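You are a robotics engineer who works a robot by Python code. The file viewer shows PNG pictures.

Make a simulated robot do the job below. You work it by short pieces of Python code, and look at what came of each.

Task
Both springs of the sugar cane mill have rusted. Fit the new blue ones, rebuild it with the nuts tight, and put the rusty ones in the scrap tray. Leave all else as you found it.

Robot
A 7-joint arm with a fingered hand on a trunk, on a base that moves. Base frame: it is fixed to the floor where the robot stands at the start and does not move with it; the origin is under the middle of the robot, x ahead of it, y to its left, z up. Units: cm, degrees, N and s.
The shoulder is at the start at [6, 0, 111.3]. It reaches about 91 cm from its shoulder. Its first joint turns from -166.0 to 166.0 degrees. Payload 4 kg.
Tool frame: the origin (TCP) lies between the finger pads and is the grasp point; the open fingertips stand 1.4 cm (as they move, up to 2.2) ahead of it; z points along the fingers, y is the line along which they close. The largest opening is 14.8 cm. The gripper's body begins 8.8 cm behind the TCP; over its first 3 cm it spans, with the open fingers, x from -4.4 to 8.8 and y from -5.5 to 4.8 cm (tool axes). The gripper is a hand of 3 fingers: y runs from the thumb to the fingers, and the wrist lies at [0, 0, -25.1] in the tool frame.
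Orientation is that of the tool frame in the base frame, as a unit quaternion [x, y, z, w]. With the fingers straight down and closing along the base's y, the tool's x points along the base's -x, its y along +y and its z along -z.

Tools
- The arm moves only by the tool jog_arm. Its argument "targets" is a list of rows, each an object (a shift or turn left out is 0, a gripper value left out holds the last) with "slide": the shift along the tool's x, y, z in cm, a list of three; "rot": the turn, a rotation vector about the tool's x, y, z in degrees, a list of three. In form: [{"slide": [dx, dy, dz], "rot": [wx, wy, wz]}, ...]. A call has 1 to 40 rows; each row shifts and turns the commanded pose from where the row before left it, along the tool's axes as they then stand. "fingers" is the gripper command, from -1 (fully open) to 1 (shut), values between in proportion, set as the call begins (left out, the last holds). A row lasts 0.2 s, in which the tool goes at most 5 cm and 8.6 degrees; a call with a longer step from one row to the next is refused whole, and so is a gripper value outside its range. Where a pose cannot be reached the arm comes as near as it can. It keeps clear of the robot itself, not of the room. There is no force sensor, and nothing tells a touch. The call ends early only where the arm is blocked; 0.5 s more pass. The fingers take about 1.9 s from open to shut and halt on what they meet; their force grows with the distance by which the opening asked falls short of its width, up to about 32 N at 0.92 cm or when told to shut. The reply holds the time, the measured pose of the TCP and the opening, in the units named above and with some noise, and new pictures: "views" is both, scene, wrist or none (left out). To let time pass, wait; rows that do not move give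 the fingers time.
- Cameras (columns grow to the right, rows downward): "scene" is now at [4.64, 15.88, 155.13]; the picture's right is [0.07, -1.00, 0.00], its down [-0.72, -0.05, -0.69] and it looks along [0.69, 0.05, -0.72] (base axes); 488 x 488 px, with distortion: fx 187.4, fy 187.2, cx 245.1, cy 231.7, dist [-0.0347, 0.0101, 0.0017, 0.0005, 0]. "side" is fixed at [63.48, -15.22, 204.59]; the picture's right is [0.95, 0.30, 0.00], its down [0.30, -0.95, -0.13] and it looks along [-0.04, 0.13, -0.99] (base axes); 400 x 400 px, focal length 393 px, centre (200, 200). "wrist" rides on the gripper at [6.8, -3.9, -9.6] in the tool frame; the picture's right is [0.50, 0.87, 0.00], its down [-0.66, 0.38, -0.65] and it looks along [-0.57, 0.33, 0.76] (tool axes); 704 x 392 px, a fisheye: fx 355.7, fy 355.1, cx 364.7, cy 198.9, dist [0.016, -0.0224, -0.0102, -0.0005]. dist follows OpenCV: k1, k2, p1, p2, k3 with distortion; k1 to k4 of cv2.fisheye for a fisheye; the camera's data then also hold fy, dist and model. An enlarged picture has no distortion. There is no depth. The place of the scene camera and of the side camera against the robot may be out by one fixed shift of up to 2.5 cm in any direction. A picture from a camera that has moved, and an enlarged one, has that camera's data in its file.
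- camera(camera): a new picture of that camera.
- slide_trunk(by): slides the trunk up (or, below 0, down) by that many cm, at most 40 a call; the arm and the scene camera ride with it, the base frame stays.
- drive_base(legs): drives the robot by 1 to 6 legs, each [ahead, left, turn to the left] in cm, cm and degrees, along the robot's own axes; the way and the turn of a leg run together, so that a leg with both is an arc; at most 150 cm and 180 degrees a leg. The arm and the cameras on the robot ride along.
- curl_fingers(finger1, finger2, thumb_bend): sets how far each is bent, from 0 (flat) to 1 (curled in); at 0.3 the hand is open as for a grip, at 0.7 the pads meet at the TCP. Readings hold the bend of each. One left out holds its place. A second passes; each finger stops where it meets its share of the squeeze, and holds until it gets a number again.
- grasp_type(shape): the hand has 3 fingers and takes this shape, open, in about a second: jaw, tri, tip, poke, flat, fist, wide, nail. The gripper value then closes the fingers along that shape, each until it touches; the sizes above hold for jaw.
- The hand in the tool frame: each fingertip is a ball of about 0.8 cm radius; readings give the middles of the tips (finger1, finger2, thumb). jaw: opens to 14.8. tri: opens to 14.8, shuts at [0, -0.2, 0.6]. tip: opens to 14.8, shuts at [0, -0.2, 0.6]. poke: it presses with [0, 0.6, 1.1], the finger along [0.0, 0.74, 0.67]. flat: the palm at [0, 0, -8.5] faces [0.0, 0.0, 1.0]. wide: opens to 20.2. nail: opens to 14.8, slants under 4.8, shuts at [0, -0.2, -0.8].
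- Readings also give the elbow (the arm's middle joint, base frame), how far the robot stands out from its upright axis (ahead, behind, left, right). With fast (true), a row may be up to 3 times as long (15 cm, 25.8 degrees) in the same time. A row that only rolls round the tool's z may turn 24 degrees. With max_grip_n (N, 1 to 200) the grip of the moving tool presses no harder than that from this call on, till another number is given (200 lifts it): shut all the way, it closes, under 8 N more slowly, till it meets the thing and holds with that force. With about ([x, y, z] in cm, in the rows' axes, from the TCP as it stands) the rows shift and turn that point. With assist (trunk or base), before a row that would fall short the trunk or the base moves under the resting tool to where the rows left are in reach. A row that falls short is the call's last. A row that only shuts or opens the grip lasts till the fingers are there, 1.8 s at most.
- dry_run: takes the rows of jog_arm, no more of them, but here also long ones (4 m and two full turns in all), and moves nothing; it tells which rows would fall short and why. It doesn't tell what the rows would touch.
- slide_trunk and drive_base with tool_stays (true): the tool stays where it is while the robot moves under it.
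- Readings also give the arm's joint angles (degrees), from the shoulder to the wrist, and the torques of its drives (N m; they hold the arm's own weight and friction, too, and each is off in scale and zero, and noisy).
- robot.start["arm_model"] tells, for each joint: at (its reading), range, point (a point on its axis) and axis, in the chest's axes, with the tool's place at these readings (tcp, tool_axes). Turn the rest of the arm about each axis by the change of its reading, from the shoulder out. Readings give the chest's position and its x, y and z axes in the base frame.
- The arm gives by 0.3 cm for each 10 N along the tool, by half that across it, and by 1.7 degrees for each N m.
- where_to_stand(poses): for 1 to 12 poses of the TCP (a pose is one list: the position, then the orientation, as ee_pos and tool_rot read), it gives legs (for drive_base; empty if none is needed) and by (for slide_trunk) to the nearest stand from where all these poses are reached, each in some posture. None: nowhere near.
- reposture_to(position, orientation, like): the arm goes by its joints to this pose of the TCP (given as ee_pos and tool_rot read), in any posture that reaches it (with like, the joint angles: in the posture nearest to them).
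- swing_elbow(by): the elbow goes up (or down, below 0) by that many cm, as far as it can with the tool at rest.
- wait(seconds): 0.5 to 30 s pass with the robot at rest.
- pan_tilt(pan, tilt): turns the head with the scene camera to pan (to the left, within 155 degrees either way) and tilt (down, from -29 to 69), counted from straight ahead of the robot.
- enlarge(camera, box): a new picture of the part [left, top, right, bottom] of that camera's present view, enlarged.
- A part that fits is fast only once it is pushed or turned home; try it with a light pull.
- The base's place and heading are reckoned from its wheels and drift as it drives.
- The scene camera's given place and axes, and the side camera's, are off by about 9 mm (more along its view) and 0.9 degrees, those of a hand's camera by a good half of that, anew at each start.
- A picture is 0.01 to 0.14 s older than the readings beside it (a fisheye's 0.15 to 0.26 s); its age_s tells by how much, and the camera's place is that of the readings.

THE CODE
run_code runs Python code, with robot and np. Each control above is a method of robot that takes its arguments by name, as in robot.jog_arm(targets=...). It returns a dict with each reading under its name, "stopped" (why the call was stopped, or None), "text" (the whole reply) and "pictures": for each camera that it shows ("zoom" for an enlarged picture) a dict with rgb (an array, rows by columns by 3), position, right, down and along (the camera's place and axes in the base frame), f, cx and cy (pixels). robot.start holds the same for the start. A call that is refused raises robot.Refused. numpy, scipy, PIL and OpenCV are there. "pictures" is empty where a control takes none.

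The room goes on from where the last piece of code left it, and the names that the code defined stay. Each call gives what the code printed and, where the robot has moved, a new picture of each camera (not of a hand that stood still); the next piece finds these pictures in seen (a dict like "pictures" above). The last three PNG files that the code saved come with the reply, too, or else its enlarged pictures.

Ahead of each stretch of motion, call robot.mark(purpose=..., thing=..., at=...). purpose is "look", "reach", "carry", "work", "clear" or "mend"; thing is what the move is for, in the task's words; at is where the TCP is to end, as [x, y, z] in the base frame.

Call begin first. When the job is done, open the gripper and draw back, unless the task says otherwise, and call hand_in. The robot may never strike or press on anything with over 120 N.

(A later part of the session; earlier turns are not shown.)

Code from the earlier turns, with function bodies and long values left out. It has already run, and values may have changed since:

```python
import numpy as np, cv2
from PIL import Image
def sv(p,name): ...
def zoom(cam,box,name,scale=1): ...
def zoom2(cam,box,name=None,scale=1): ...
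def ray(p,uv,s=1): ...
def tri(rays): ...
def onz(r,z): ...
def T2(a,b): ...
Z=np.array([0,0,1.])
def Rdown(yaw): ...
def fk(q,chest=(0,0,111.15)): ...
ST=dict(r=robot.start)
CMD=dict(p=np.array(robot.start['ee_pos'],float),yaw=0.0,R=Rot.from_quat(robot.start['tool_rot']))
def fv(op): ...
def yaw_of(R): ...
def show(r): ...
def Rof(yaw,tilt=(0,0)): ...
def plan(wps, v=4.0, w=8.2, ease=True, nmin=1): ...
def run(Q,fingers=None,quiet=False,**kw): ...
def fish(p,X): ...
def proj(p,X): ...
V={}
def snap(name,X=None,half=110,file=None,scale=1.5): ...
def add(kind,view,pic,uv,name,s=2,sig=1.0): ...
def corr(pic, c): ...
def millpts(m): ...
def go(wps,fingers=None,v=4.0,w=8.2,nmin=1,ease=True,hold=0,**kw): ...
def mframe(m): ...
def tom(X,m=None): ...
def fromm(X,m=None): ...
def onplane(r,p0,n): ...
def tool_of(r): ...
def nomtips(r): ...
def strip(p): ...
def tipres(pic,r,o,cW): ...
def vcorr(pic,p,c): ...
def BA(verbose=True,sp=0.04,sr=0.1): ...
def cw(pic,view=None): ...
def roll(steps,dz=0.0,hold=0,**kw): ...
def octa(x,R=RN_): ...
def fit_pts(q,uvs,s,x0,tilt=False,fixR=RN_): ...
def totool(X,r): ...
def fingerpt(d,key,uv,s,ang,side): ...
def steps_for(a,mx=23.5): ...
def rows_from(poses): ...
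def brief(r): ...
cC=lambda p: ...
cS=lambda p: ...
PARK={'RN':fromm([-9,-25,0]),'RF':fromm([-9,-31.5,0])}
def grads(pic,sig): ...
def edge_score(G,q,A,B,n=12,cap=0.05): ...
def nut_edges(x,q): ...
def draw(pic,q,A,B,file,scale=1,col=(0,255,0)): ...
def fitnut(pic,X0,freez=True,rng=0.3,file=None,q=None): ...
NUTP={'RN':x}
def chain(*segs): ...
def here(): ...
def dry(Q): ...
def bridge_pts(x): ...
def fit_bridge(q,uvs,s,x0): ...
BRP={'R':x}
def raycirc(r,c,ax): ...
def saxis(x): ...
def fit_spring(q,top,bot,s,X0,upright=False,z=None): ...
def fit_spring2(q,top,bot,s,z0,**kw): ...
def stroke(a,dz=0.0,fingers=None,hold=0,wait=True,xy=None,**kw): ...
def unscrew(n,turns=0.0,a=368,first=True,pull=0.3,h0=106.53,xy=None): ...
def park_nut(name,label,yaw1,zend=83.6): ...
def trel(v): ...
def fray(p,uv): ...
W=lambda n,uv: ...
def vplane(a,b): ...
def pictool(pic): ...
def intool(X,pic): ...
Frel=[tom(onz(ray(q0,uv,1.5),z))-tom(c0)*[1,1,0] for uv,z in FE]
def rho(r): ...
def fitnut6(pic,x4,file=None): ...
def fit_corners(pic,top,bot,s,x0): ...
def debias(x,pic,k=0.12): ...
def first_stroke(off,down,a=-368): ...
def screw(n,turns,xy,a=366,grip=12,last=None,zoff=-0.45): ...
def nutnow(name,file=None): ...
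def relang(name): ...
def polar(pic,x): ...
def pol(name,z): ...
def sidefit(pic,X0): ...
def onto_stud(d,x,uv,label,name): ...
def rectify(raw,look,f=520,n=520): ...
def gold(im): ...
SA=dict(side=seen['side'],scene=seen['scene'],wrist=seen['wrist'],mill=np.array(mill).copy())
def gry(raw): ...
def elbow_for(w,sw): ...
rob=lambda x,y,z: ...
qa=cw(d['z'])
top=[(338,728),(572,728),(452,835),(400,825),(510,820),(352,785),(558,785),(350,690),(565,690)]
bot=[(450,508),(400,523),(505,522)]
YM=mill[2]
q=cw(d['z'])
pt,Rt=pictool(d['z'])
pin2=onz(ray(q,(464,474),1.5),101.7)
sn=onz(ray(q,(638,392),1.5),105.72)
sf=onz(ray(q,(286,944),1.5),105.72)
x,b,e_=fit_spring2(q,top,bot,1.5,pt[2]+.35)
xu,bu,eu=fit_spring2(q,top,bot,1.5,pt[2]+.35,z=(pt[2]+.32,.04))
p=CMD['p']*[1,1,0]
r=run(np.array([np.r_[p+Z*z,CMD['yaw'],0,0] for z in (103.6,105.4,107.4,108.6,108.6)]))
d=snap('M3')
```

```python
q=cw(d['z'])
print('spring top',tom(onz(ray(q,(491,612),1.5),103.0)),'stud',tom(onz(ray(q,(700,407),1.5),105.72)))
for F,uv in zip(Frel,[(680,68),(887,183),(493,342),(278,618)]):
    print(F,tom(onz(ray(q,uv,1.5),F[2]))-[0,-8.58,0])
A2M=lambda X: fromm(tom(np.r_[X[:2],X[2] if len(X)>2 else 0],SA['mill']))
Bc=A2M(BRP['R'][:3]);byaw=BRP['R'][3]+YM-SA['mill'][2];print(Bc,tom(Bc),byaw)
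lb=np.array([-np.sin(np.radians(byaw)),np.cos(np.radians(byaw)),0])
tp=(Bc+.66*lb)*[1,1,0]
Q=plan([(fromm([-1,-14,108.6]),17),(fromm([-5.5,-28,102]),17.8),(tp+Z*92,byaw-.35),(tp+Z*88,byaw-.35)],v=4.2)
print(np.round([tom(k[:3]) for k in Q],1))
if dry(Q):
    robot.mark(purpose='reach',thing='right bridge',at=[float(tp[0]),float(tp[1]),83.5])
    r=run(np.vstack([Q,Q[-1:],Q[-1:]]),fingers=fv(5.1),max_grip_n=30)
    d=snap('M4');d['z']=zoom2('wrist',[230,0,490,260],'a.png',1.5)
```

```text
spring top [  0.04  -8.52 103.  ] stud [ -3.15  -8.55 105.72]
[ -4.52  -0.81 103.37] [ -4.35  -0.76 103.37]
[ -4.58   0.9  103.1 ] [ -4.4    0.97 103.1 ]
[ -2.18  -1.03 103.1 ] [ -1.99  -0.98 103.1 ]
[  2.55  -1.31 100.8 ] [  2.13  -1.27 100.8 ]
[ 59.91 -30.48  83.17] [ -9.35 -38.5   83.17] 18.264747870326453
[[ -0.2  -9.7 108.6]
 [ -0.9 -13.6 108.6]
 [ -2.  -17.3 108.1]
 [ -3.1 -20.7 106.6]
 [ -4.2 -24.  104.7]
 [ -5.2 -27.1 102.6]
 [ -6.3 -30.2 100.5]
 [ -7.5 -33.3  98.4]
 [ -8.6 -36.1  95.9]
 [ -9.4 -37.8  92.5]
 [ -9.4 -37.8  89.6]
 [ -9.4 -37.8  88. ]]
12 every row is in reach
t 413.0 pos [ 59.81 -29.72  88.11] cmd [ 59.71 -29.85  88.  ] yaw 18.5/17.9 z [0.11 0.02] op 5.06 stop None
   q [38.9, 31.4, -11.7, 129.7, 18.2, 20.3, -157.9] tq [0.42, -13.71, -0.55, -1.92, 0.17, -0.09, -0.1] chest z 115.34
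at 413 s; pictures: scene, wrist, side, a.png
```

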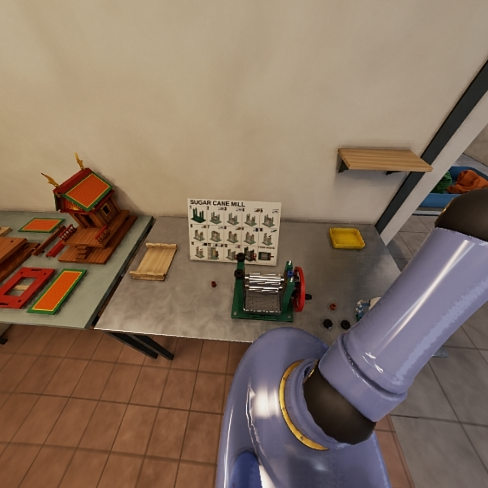

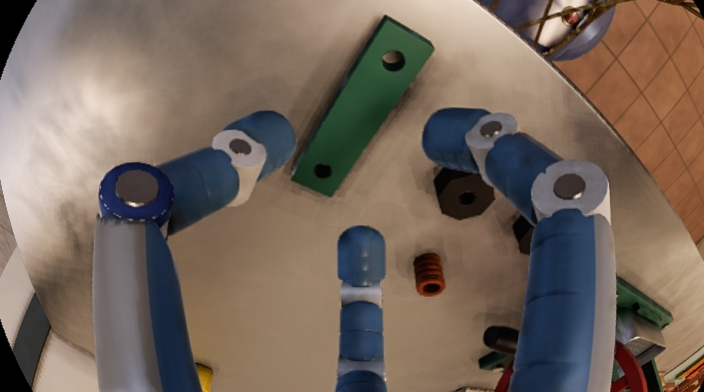

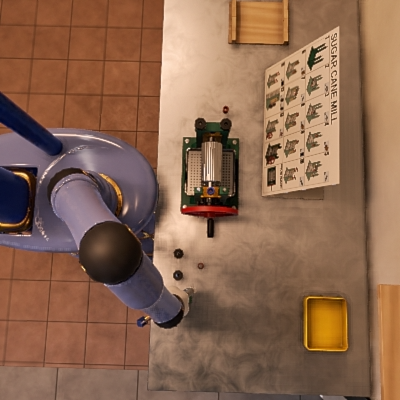

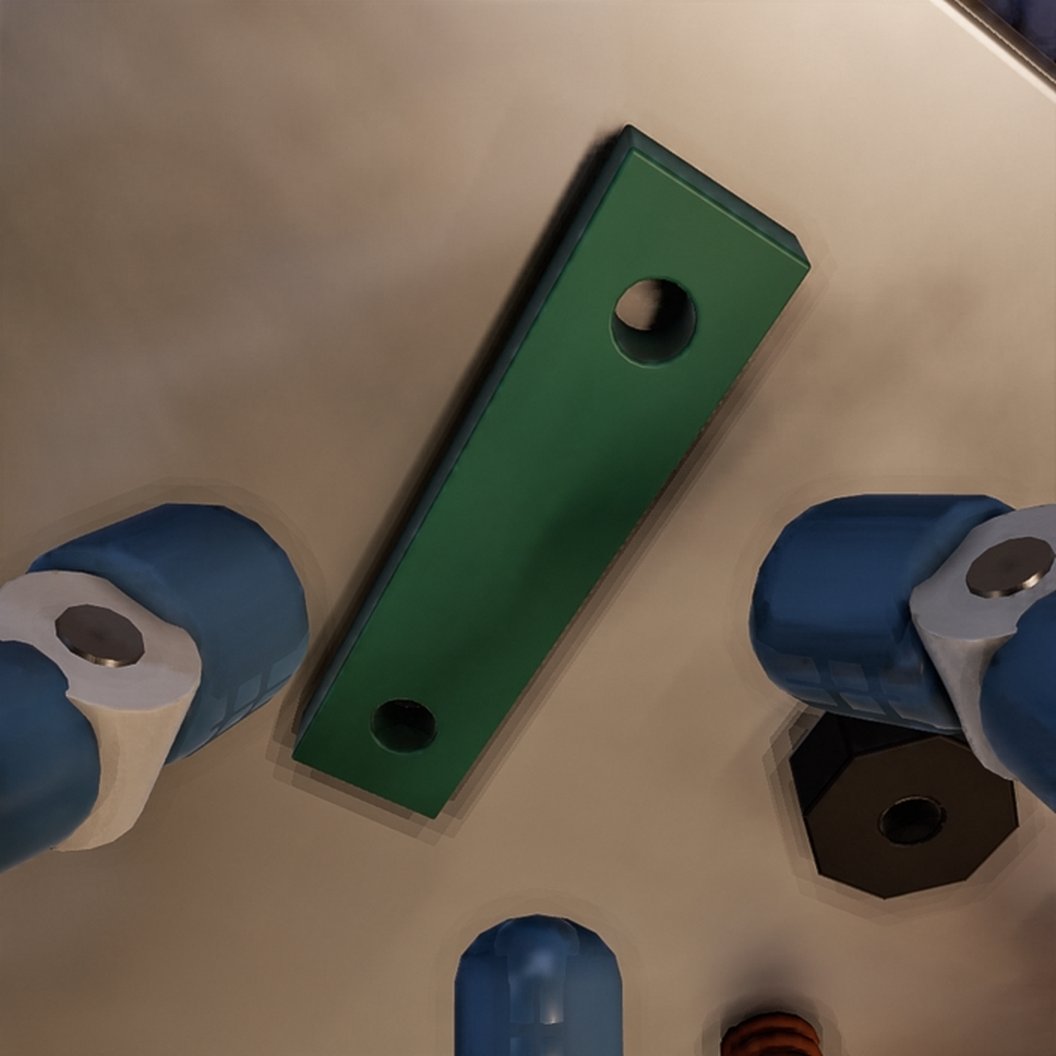

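```python
q=cw(d['z']);pt,Rt=pictool(d['z'])
xb,eb=fit_bridge(q,[(632,149),(811,266),(293,757),(433,819),(653,322),(403,726),(627,124),(796,234)],1.5,np.r_[Bc,byaw,0,0])
print(xb,eb,'in tool',intool(xb[:3],d['z']),'tool',pt,yaw_of(Rt))
print('RF nut',onz(ray(q,(911,820),1.5),xb[2]+.85),A2M(NUTP['RF'][:3]))
print(r['fingertips'])
```

```text
[ 59.93 -30.21  82.99  17.87   0.19  -0.24] 0.6633808287206057 in tool [ 0.07 -0.35  4.96] tool [ 59.88 -29.87  87.94] 18.46977583471014
RF nut [ 58.31 -23.42  83.84] [ 58.28 -23.68  83.9 ]
[[2.9, 1.71, 0.6], [-2.9, 1.59, 0.51], [0.02, -3.36, 0.59]]
at 413 s; pictures: none, as the robot has not moved
```

```python
p=(CMD['p']+CMD['R'].apply([0.05,0.30,0]))*[1,1,0];yw=CMD['yaw']-.5
Q=np.array([np.r_[p+Z*z,yw,0,0] for z in (86.7,85.1,84.1,83.6,83.6,83.6)])
if dry(Q):
    r=run(Q)
    d=snap('M5');d['z']=zoom2('wrist',[200,20,520,340],'a.png',1.5)
```

```text
6 every row is in reach
t 414.2 pos [ 59.74 -29.55  83.57] cmd [ 59.57 -29.58  83.6 ] yaw 18.1/17.4 z [0.08 0.24] op 5.06 stop None
   q [45.5, 38.6, -3.8, 129.1, 11.6, 12.6, -151.1] tq [-0.04, -14.41, -0.44, -1.82, 0.11, -0.03, -0.08] chest z 115.34
at 414 s; pictures: scene, wrist, side, a.png
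```

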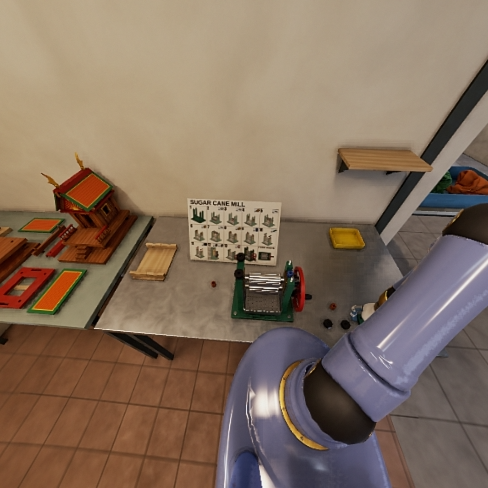

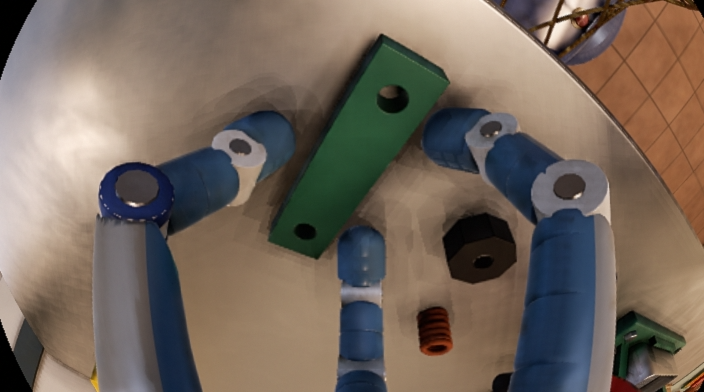

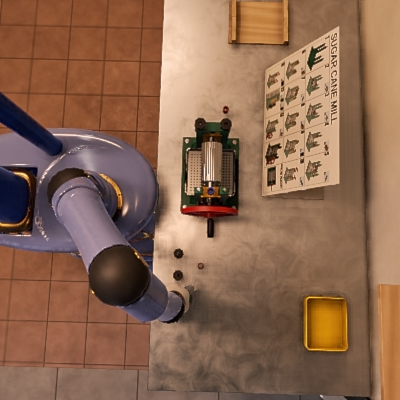

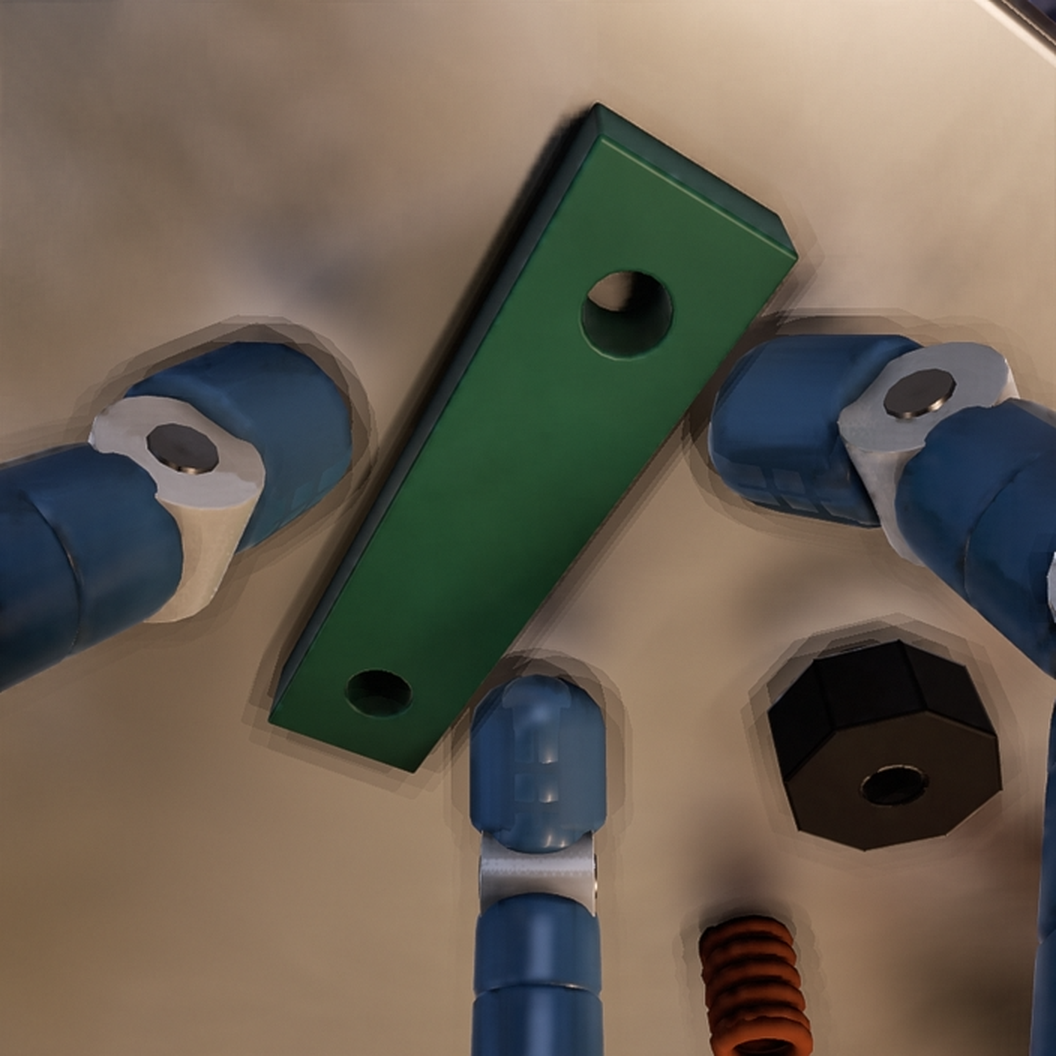

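```python
q=cw(d['z']);pt,Rt=pictool(d['z'])
xb2,eb=fit_bridge(q,[(603,137),(798,258),(268,720),(413,773),(627,314),(378,693),(597,102),(779,215)],1.5,xb)
it=intool(xb2[:3],d['z']);print(xb2,eb,'in tool',it,'tool',pt,yaw_of(Rt))
NUTM={'RF':onz(ray(q,(895,784),1.5),xb2[2]+.85)};print(NUTM)
if 0.42<it[2]<0.72 and abs(it[1]+.7)<.25:
    r=robot.curl_fingers(finger1=0.637,finger2=0.637,thumb_bend=0.616);ST['r']=r;print(r['fingertips'],r['bend']);show(r)
    d=snap('M6');d['z']=zoom2('wrist',[200,20,520,340],'a.png',1.5)
```

```text
[ 59.78 -30.19  83.13  17.68  -0.05  -0.44] 0.6551757371026935 in tool [ 0.11 -0.73  0.49] tool [ 59.66 -29.46  83.62] 18.00136450575617
{'RF': array([ 58.13, -23.37,  83.98])}
[[1.97, 1.19, 0.63], [-1.77, 1.06, 0.68], [-0.02, -2.51, 0.65]] [0.62, 0.63, 0.61]
t 415.4 pos [ 59.76 -29.56  83.6 ] cmd [ 59.57 -29.58  83.6 ] yaw 18.1/17.4 z [0.08 0.24] op 2.7 stop None
   q [45.5, 38.5, -3.8, 129.1, 11.6, 12.7, -151.2] tq [0.45, -13.83, 0.06, -1.24, 0.13, -0.09, -0.09] chest z 115.34
at 415 s; pictures: scene, wrist, side, a.png
```

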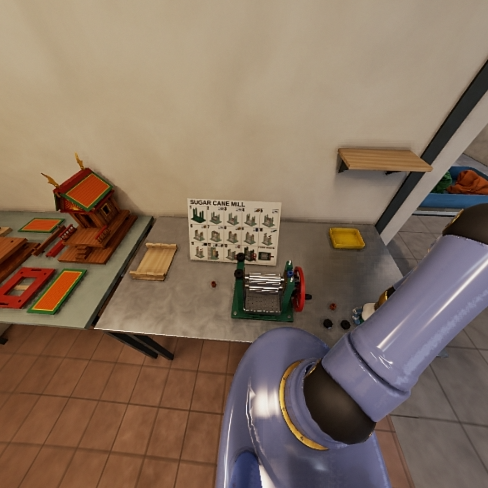

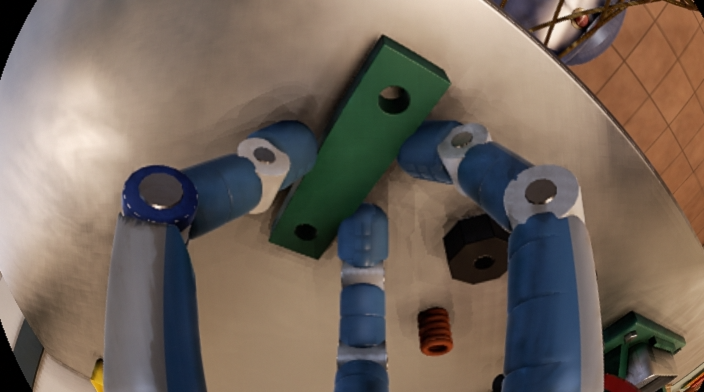

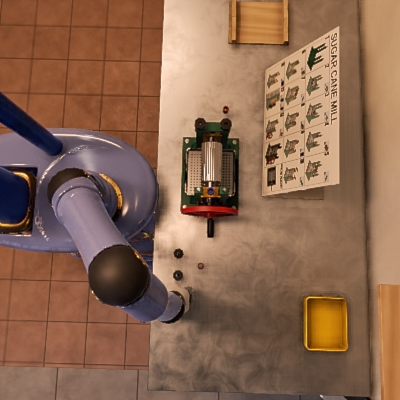

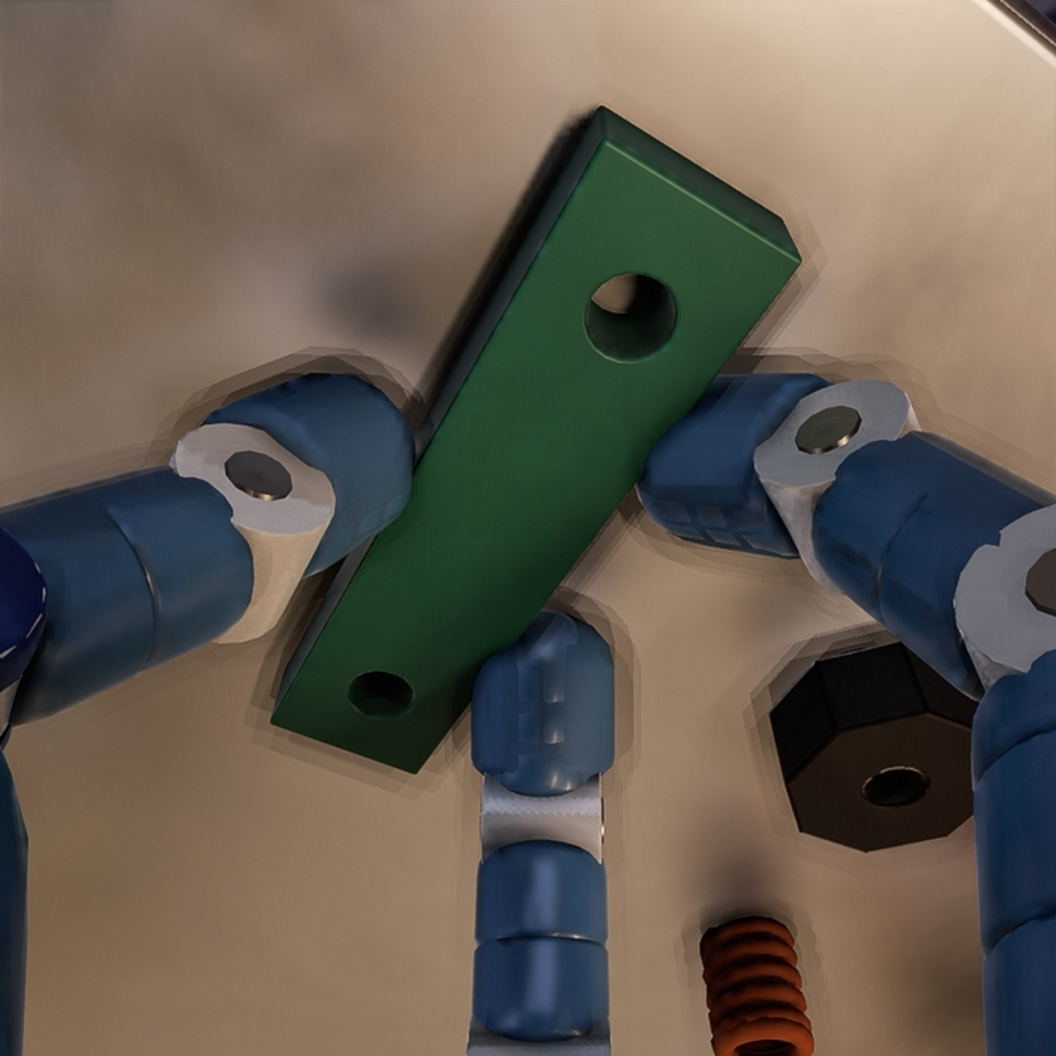

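```python
for k,dd in V.items():
    rr=dd.get('r')
    if rr and rr.get('shape')=='fingers' and 2.3<rr['opening']<3.0 and abs(rr['fingertips'][0][0])>1.6: print(k,rr['time_s'],rr['ee_pos'],rr['fingertips'],rr['opening'],rr['bend'])
```

```text
BL8 256.7 [43.42, 35.18, 83.61] [[1.77, 1.03, 0.58], [-1.86, 1.16, 0.56], [-0.06, -2.52, 0.68]] 2.42 [0.64, 0.63, 0.61]
BL9 258.1 [43.35, 35.03, 86.36] [[1.77, 1.12, 0.45], [-1.86, 1.16, 0.56], [-0.06, -2.52, 0.68]] 2.43 [0.64, 0.63, 0.6]
BL10 261.0 [55.59, 17.71, 107.91] [[1.77, 1.12, 0.45], [-1.78, 1.02, 0.65], [-0.06, -2.52, 0.68]] 2.42 [0.64, 0.63, 0.6]
BL11 261.9 [55.16, 17.54, 107.61] [[1.77, 1.12, 0.45], [-1.78, 1.02, 0.65], [-0.06, -2.52, 0.68]] 2.42 [0.64, 0.63, 0.6]
BL12 263.2 [55.1, 17.59, 106.47] [[1.77, 1.12, 0.45], [-1.78, 1.02, 0.65], [-0.06, -2.52, 0.68]] 2.43 [0.64, 0.63, 0.6]
M6 415.4 [59.76, -29.56, 83.6] [[1.97, 1.19, 0.63], [-1.77, 1.06, 0.68], [-0.02, -2.51, 0.65]] 2.7 [0.62, 0.63, 0.61]
at 415 s; pictures: none, as the robot has not moved
```

```python
for k,dd in V.items():
    rr=dd.get('r')
    if rr and k.startswith('BL'): print(k,rr['time_s'],rr['ee_pos'],rr['fingertips'],rr['opening'],rr['bend'],rr['shape'],rr['joint torques'])
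zz=zoom2('wrist',[270,110,450,260],'a.png',1.5)
def tr(pic,box):
    return pic
a_=V['BL9']['raw']['rgb'][90:290,230:490];b_=V['M6']['raw']['rgb'][90:290,230:490]
Image.fromarray(np.hstack([a_,b_]).astype(np.uint8)).resize((1560,600),Image.LANCZOS).save('b.png')
```

```text
BL0 217.0 [55.39, 17.62, 104.57] [[2.94, 1.66, 0.63], [-3.08, 1.67, 0.6], [0.11, -3.55, 0.63]] 5.4 [0.56, 0.56, 0.55] jaw [-0.23, -16.48, -0.17, -5.51, -0.02, -0.05, -0.01]
BL1 218.3 [55.4, 17.65, 104.61] [[1.43, 1.11, 0.44], [-1.38, 1.05, 0.26], [0.01, -2.34, 0.64]] 3.15 [0.66, 0.66, 0.61] jaw [-0.04, -17.13, -0.18, -5.51, -0.01, 0.07, -0.06]
BL2 219.8 [55.13, 17.38, 108.02] [[1.35, 0.89, 0.44], [-1.43, 0.88, 0.45], [0.01, -2.65, 0.57]] 3.16 [0.66, 0.66, 0.6] jaw [-0.24, -17.32, -0.1, -5.9, 0.04, 0.06, -0.06]
BL4 224.2 [43.56, 35.14, 83.48] [[2.6, 1.55, 0.5], [-2.67, 1.56, 0.5], [0.06, -3.61, 0.57]] 5.19 [0.58, 0.58, 0.55] jaw [-0.56, -16.83, 0.0, -3.65, 0.1, -0.16, -0.06]
BL5 251.4 [43.49, 34.71, 83.54] [[2.9, 1.7, 0.5], [-2.79, 1.68, 0.58], [0.0, -3.4, 0.65]] 5.23 [0.56, 0.57, 0.56] jaw [-0.53, -15.75, -0.47, -2.97, -0.04, -0.18, -0.04]
BL6 253.9 [43.45, 35.0, 86.4] [[2.63, 1.71, 0.83], [-2.65, 1.65, 0.96], [0.05, -2.94, 0.79]] 3.72 [0.57, 0.57, 0.61] fingers [-0.27, -18.15, -0.05, -4.15, 0.07, 0.07, -0.05]
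BL7 255.4 [43.41, 35.17, 83.62] [[2.88, 1.7, 0.68], [-2.9, 1.73, 0.57], [0.01, -3.33, 0.55]] 5.1 [0.56, 0.56, 0.56] jaw [-0.06, -19.13, -0.16, -3.62, 0.08, -0.03, -0.06]
BL8 256.7 [43.42, 35.18, 83.61] [[1.77, 1.03, 0.58], [-1.86, 1.16, 0.56], [-0.06, -2.52, 0.68]] 2.42 [0.64, 0.63, 0.61] fingers [0.03, -18.82, 0.05, -3.94, 0.1, 0.01, -0.07]
BL9 258.1 [43.35, 35.03, 86.36] [[1.77, 1.12, 0.45], [-1.86, 1.16, 0.56], [-0.06, -2.52, 0.68]] 2.43 [0.64, 0.63, 0.6] fingers [0.28, -19.0, -0.31, -4.71, 0.03, 0.02, -0.1]
BL10 261.0 [55.59, 17.71, 107.91] [[1.77, 1.12, 0.45], [-1.78, 1.02, 0.65], [-0.06, -2.52, 0.68]] 2.42 [0.64, 0.63, 0.6] fingers [-0.33, -17.93, -0.67, -6.24, -0.03, 0.02, -0.03]
BL11 261.9 [55.16, 17.54, 107.61] [[1.77, 1.12, 0.45], [-1.78, 1.02, 0.65], [-0.06, -2.52, 0.68]] 2.42 [0.64, 0.63, 0.6] fingers [-0.08, -17.37, -0.24, -6.24, 0.07, 0.11, -0.07]
BL12 263.2 [55.1, 17.59, 106.47] [[1.77, 1.12, 0.45], [-1.78, 1.02, 0.65], [-0.06, -2.52, 0.68]] 2.43 [0.64, 0.63, 0.6] fingers [-0.35, -17.26, -0.4, -6.11, 0.04, -0.06, -0.03]
BL13 265.3 [54.91, 17.63, 105.13] [[2.54, 1.5, 0.59], [-2.61, 1.54, 0.57], [-0.04, -3.16, 0.61]] 4.69 [0.58, 0.58, 0.57] jaw [-0.12, -16.53, -0.33, -5.53, 0.07, 0.04, -0.07]
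at 415 s; pictures: a.png, b.png
```

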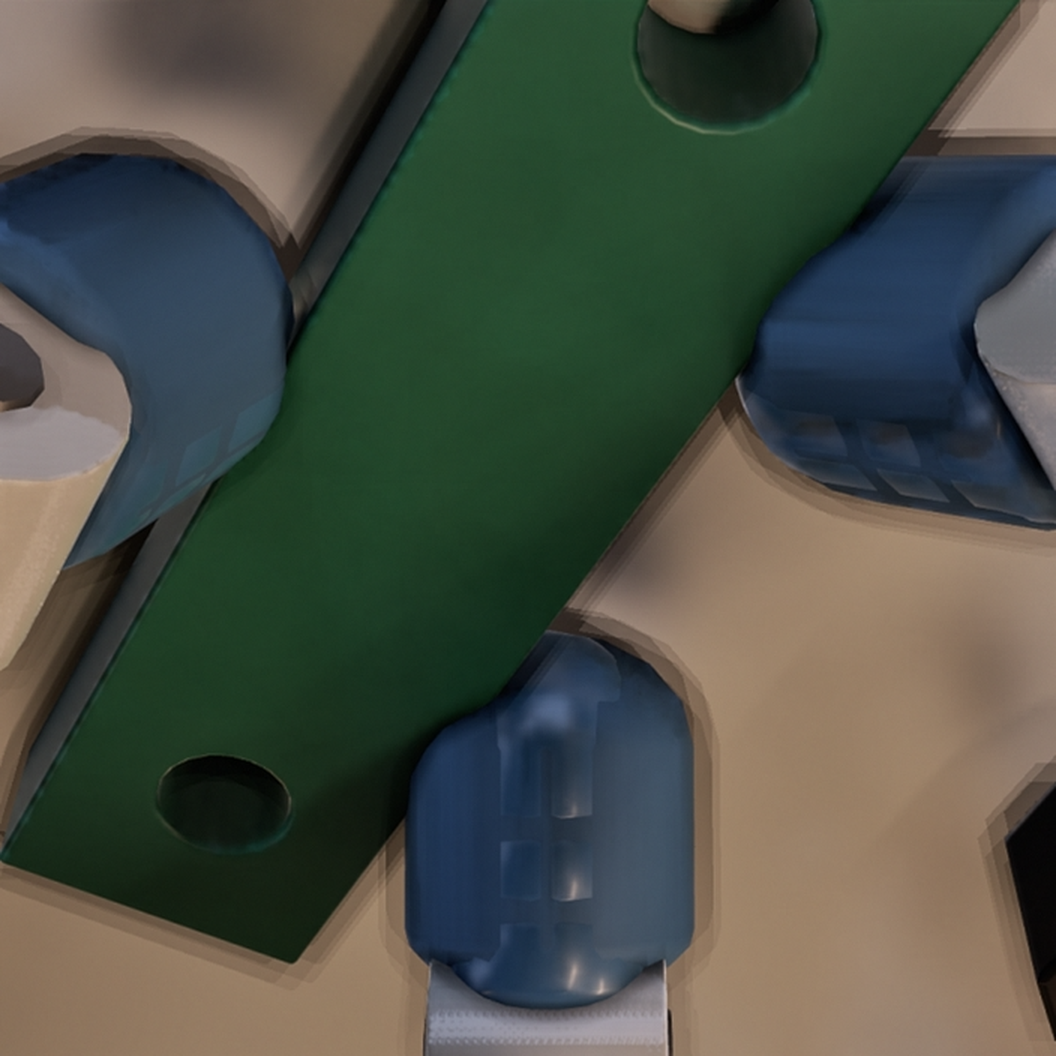

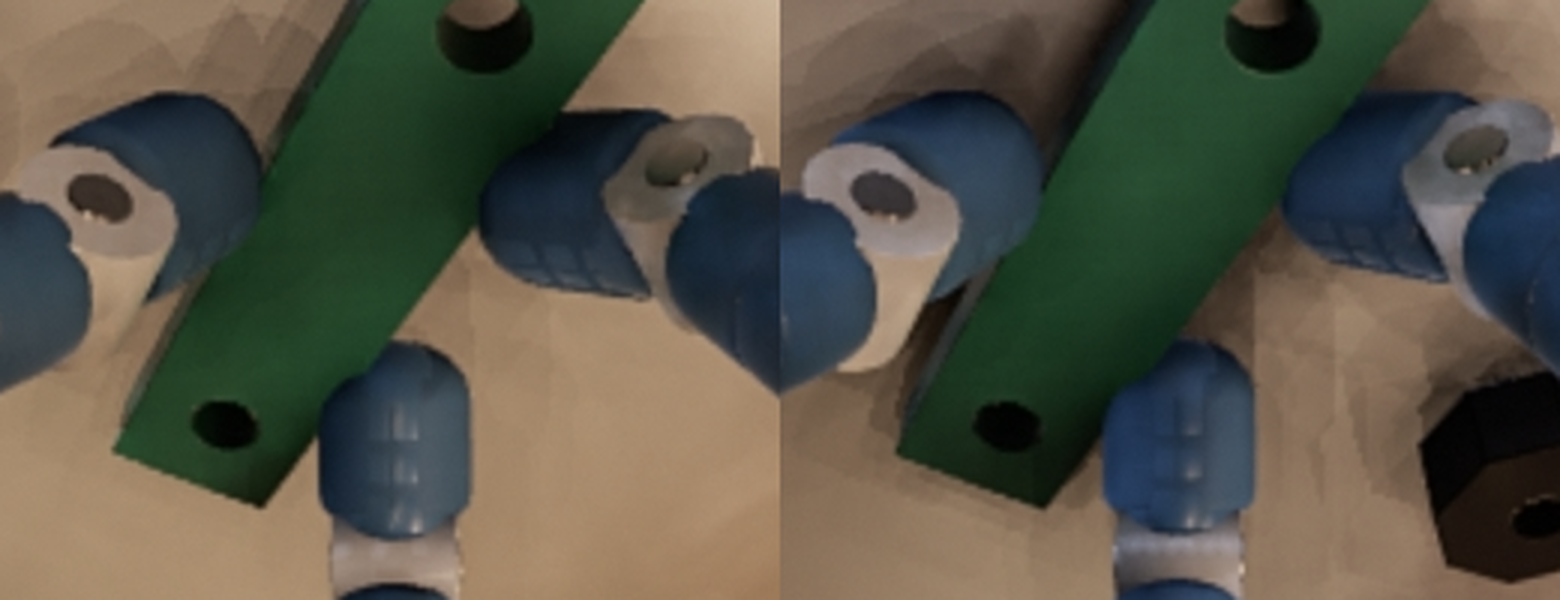

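```python
robot.mark(purpose='carry',thing='right bridge',at=[float(v) for v in fromm([0,-7.86,104.85])])
p=CMD['p']*[1,1,0]
r=run(np.array([np.r_[p+Z*z,CMD['yaw'],0,0] for z in (83.9,84.5,85.3,86.2,86.2)]));print(r['fingertips'],r['bend'])
d=snap('M7');d['z']=zoom2('wrist',[200,20,520,340],'a.png',1.5)
```

```text
t 416.6 pos [ 59.95 -29.52  86.09] cmd [ 59.57 -29.58  86.2 ] yaw 18.1/17.4 z [0.19 0.26] op 2.51 stop None
   q [44.4, 34.1, -5.0, 129.8, 10.5, 16.4, -150.0] tq [-0.51, -14.01, -0.53, -1.75, 0.04, 0.08, -0.03] chest z 115.34
[[1.92, 1.12, 0.57], [-1.95, 1.01, 0.55], [0.09, -2.39, 0.53]] [0.62, 0.63, 0.61]
at 417 s; pictures: scene, wrist, side, a.png
```

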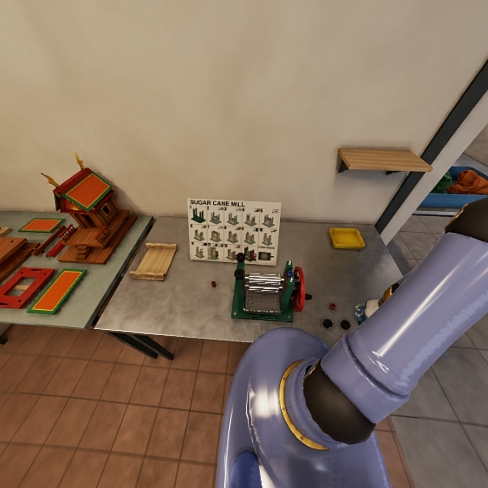

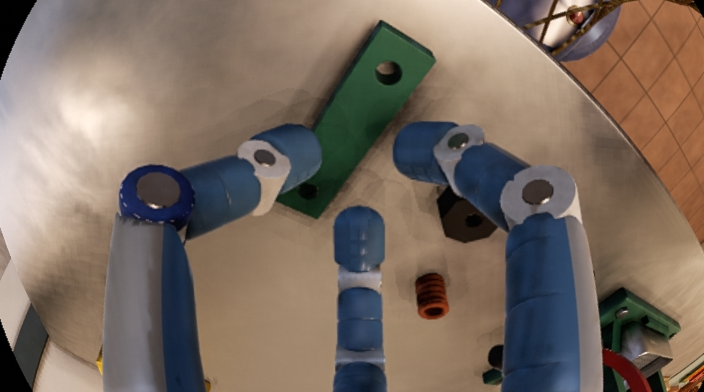

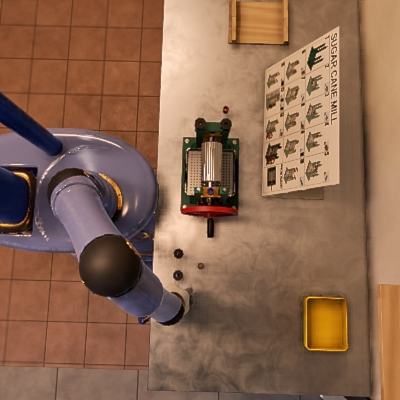

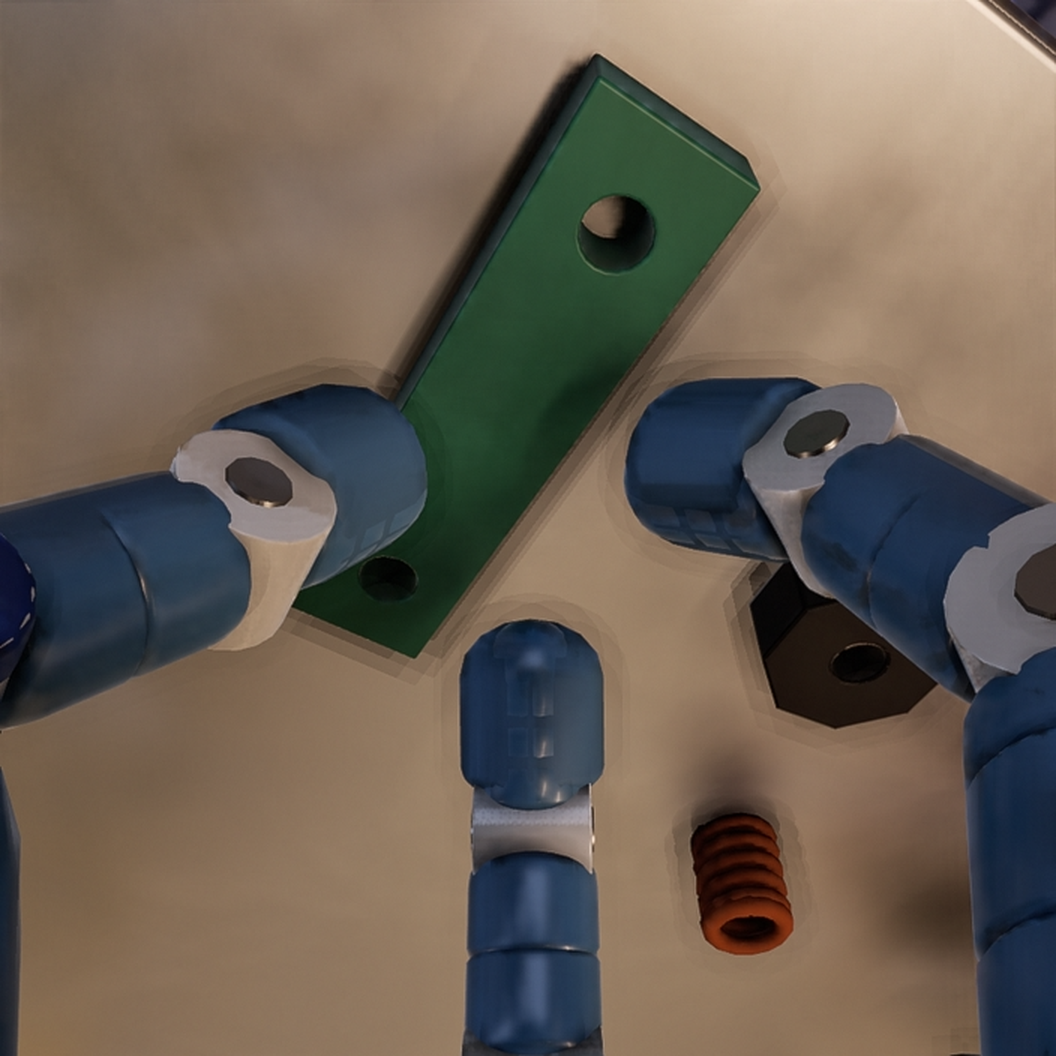

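```python
q=cw(d['z']);pt,Rt=pictool(d['z'])
xb3,eb=fit_bridge(q,[(601,80),(761,189),None,(414,659),(616,233),(388,579),(597,54),(746,158)],1.5,xb2)
it=intool(xb3[:3],d['z']);print(xb3,eb,'in tool',it,'tool',pt,yaw_of(Rt))
robot.mark(purpose='mend',thing='right bridge',at=[59.6,-29.5,83.68])
p=CMD['p']*[1,1,0]
r=run(np.array([np.r_[p+Z*z,CMD['yaw'],0,0] for z in (86.0,85.5,84.8,84.1,83.68,83.68,83.68)]),fingers=fv(4.9),max_grip_n=30);print(r['fingertips'])
d=snap('M8');d['z']=zoom2('wrist',[200,20,520,340],'a.png',1.5)
```

```text
[ 60.06 -30.28  82.99  15.53  -0.31  -0.93] 0.6764879639866942 in tool [ 0.05 -0.78  3.05] tool [ 59.86 -29.53  86.04] 17.928171054448857
t 418.1 pos [ 59.84 -29.47  83.65] cmd [ 59.57 -29.58  83.68] yaw 18.1/17.4 z [0.08 0.24] op 4.96 stop None
   q [45.6, 38.4, -3.5, 129.0, 10.7, 12.8, -150.2] tq [-0.03, -14.74, -0.06, -1.53, 0.06, -0.08, -0.07] chest z 115.34
[[2.81, 1.61, 0.52], [-2.82, 1.58, 0.6], [-0.04, -3.15, 0.66]]
at 418 s; pictures: scene, wrist, side, a.png
```

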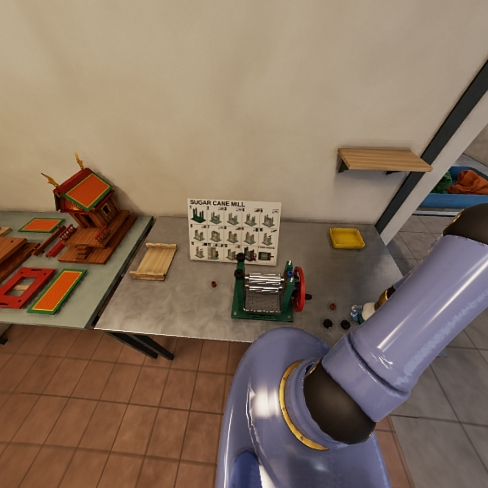

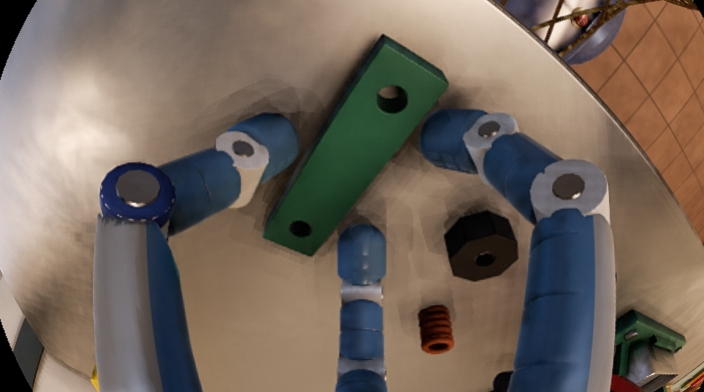

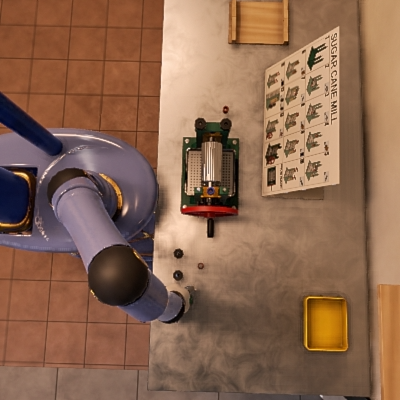

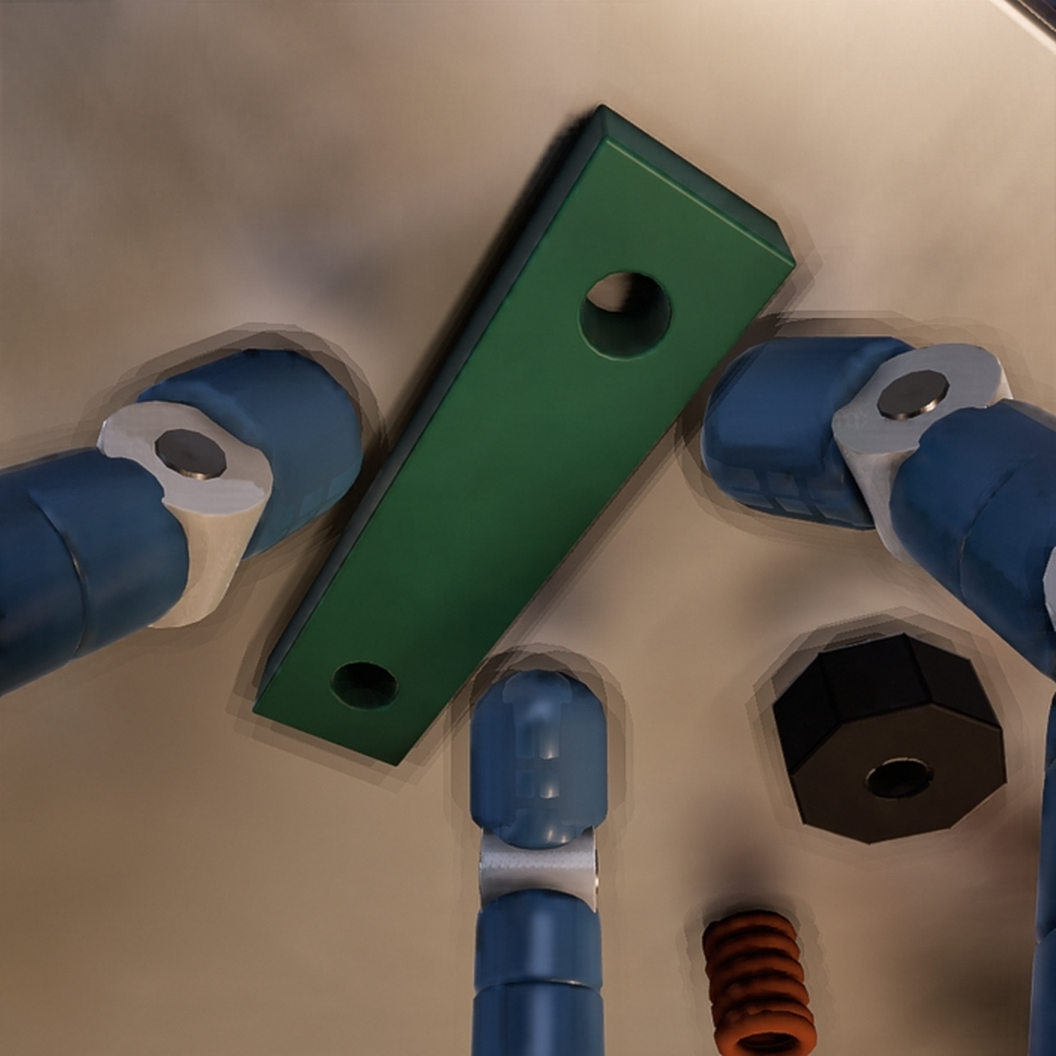

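```python
q=cw(d['z']);pt,Rt=pictool(d['z'])
xb4,eb=fit_bridge(q,[(609,137),(796,264),(253,711),(397,766),(625,315),(364,685),(602,104),(777,221)],1.5,xb3)
it=intool(xb4[:3],d['z']);print(xb4,eb,'in tool',it)
r=robot.curl_fingers(finger1=0.644,finger2=0.644,thumb_bend=0.62);ST['r']=r;print(r['fingertips'],r['bend']);show(r)
d=snap('M9');d['z']=zoom2('wrist',[200,20,520,340],'a.png',1.5)
a_=V['BL9']['raw']['rgb'][90:290,230:490];b_=V['M9']['raw']['rgb'][90:290,230:490]
Image.fromarray(np.hstack([a_,b_]).astype(np.uint8)).resize((1560,600),Image.LANCZOS).save('b.png')
```

```text
[ 60.04 -30.31  83.1   15.71  -0.26  -0.68] 0.6290611905199123 in tool [ 0.07 -0.82  0.58]
[[1.55, 1.03, 0.55], [-1.51, 0.98, 0.53], [0.0, -2.49, 0.57]] [0.64, 0.65, 0.61]
t 419.4 pos [ 59.83 -29.45  83.63] cmd [ 59.57 -29.58  83.68] yaw 18.1/17.4 z [0. 0.] op 2.3 stop None
   q [45.5, 38.4, -3.6, 129.1, 10.7, 12.7, -150.1] tq [0.41, -14.58, 0.09, -2.23, 0.09, -0.12, -0.1] chest z 115.33
at 419 s; pictures: scene, wrist, side, a.png, b.png
```

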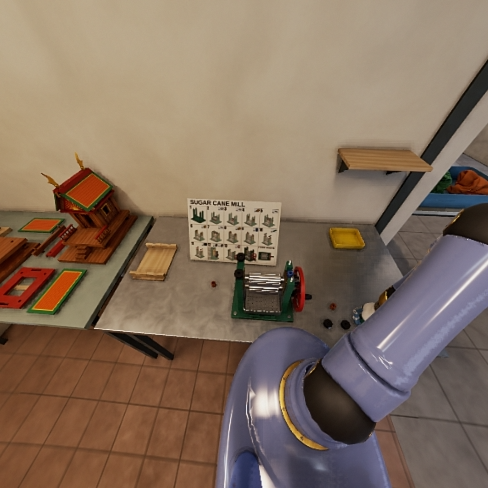

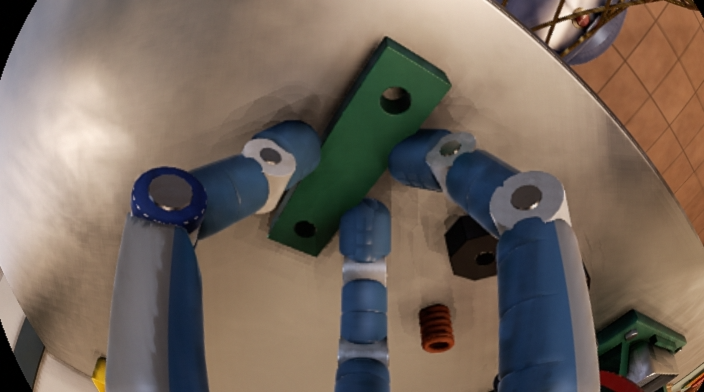

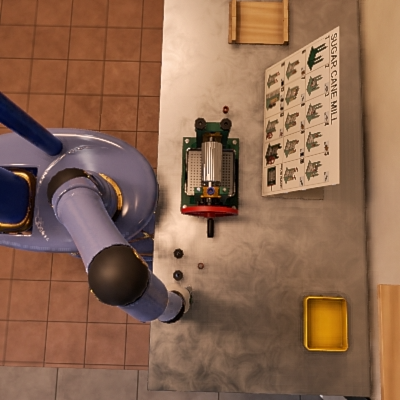

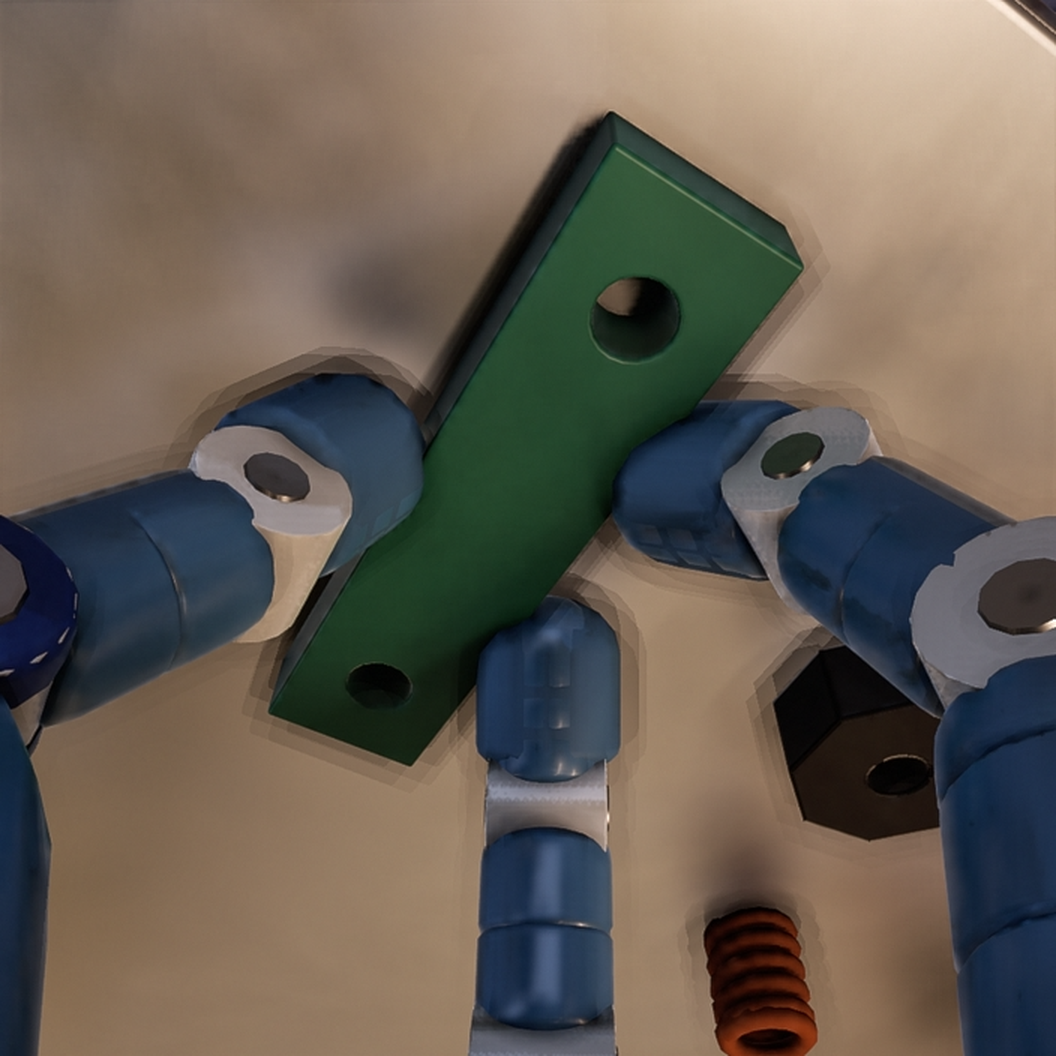

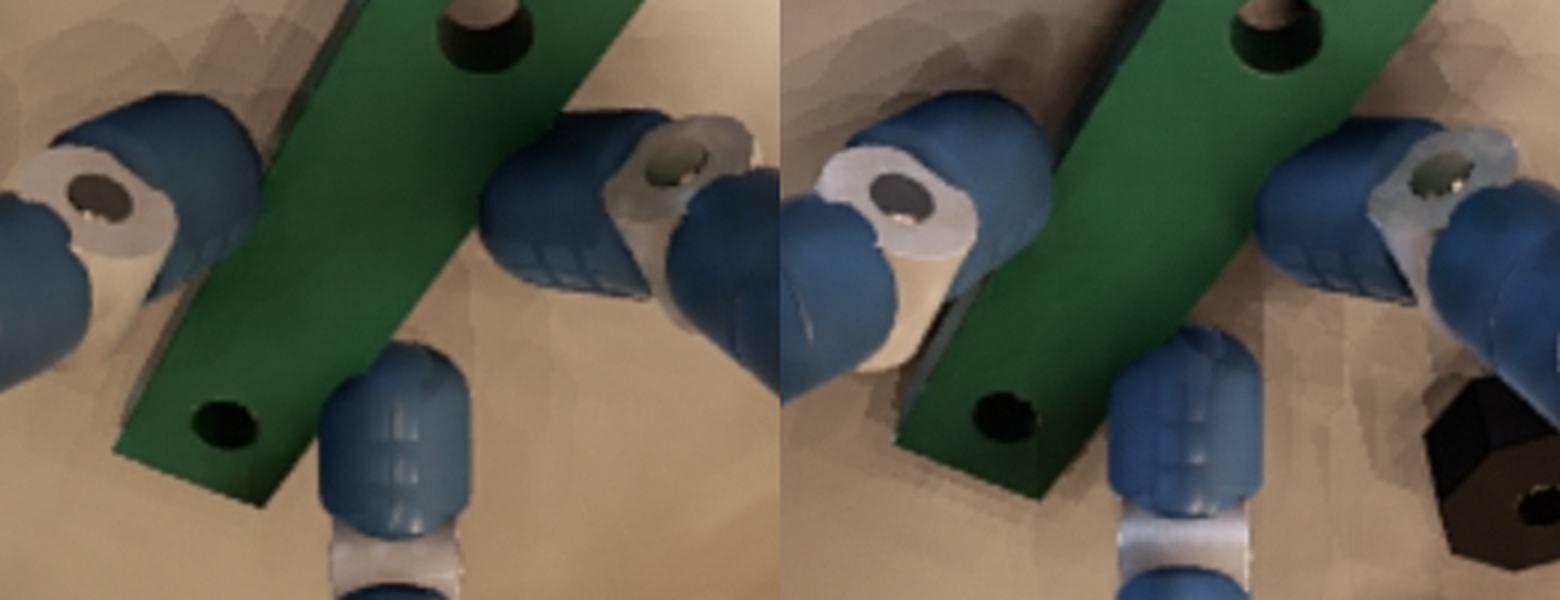

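```python
robot.mark(purpose='carry',thing='right bridge',at=[float(v) for v in fromm([0,-7.86,104.85])])
p=CMD['p']*[1,1,0]
r=run(np.array([np.r_[p+Z*z,CMD['yaw'],0,0] for z in (84.0,84.6,85.3,85.9,85.9)]));print(r['fingertips'],r['bend'])
d=snap('M10');d['z']=zoom2('wrist',[200,20,520,340],'a.png',1.5)
```

```text
t 420.5 pos [ 59.92 -29.47  86.1 ] cmd [ 59.57 -29.58  85.9 ] yaw 18.1/17.4 z [0.1  0.13] op 2.3 stop None
   q [44.8, 34.4, -4.5, 129.6, 9.8, 16.3, -149.3] tq [-0.14, -13.86, -0.29, -2.55, 0.0, 0.06, -0.08] chest z 115.34
[[1.52, 0.92, 0.66], [-1.44, 1.05, 0.53], [0.0, -2.49, 0.57]] [0.64, 0.65, 0.6]
at 421 s; pictures: scene, wrist, side, a.png
```

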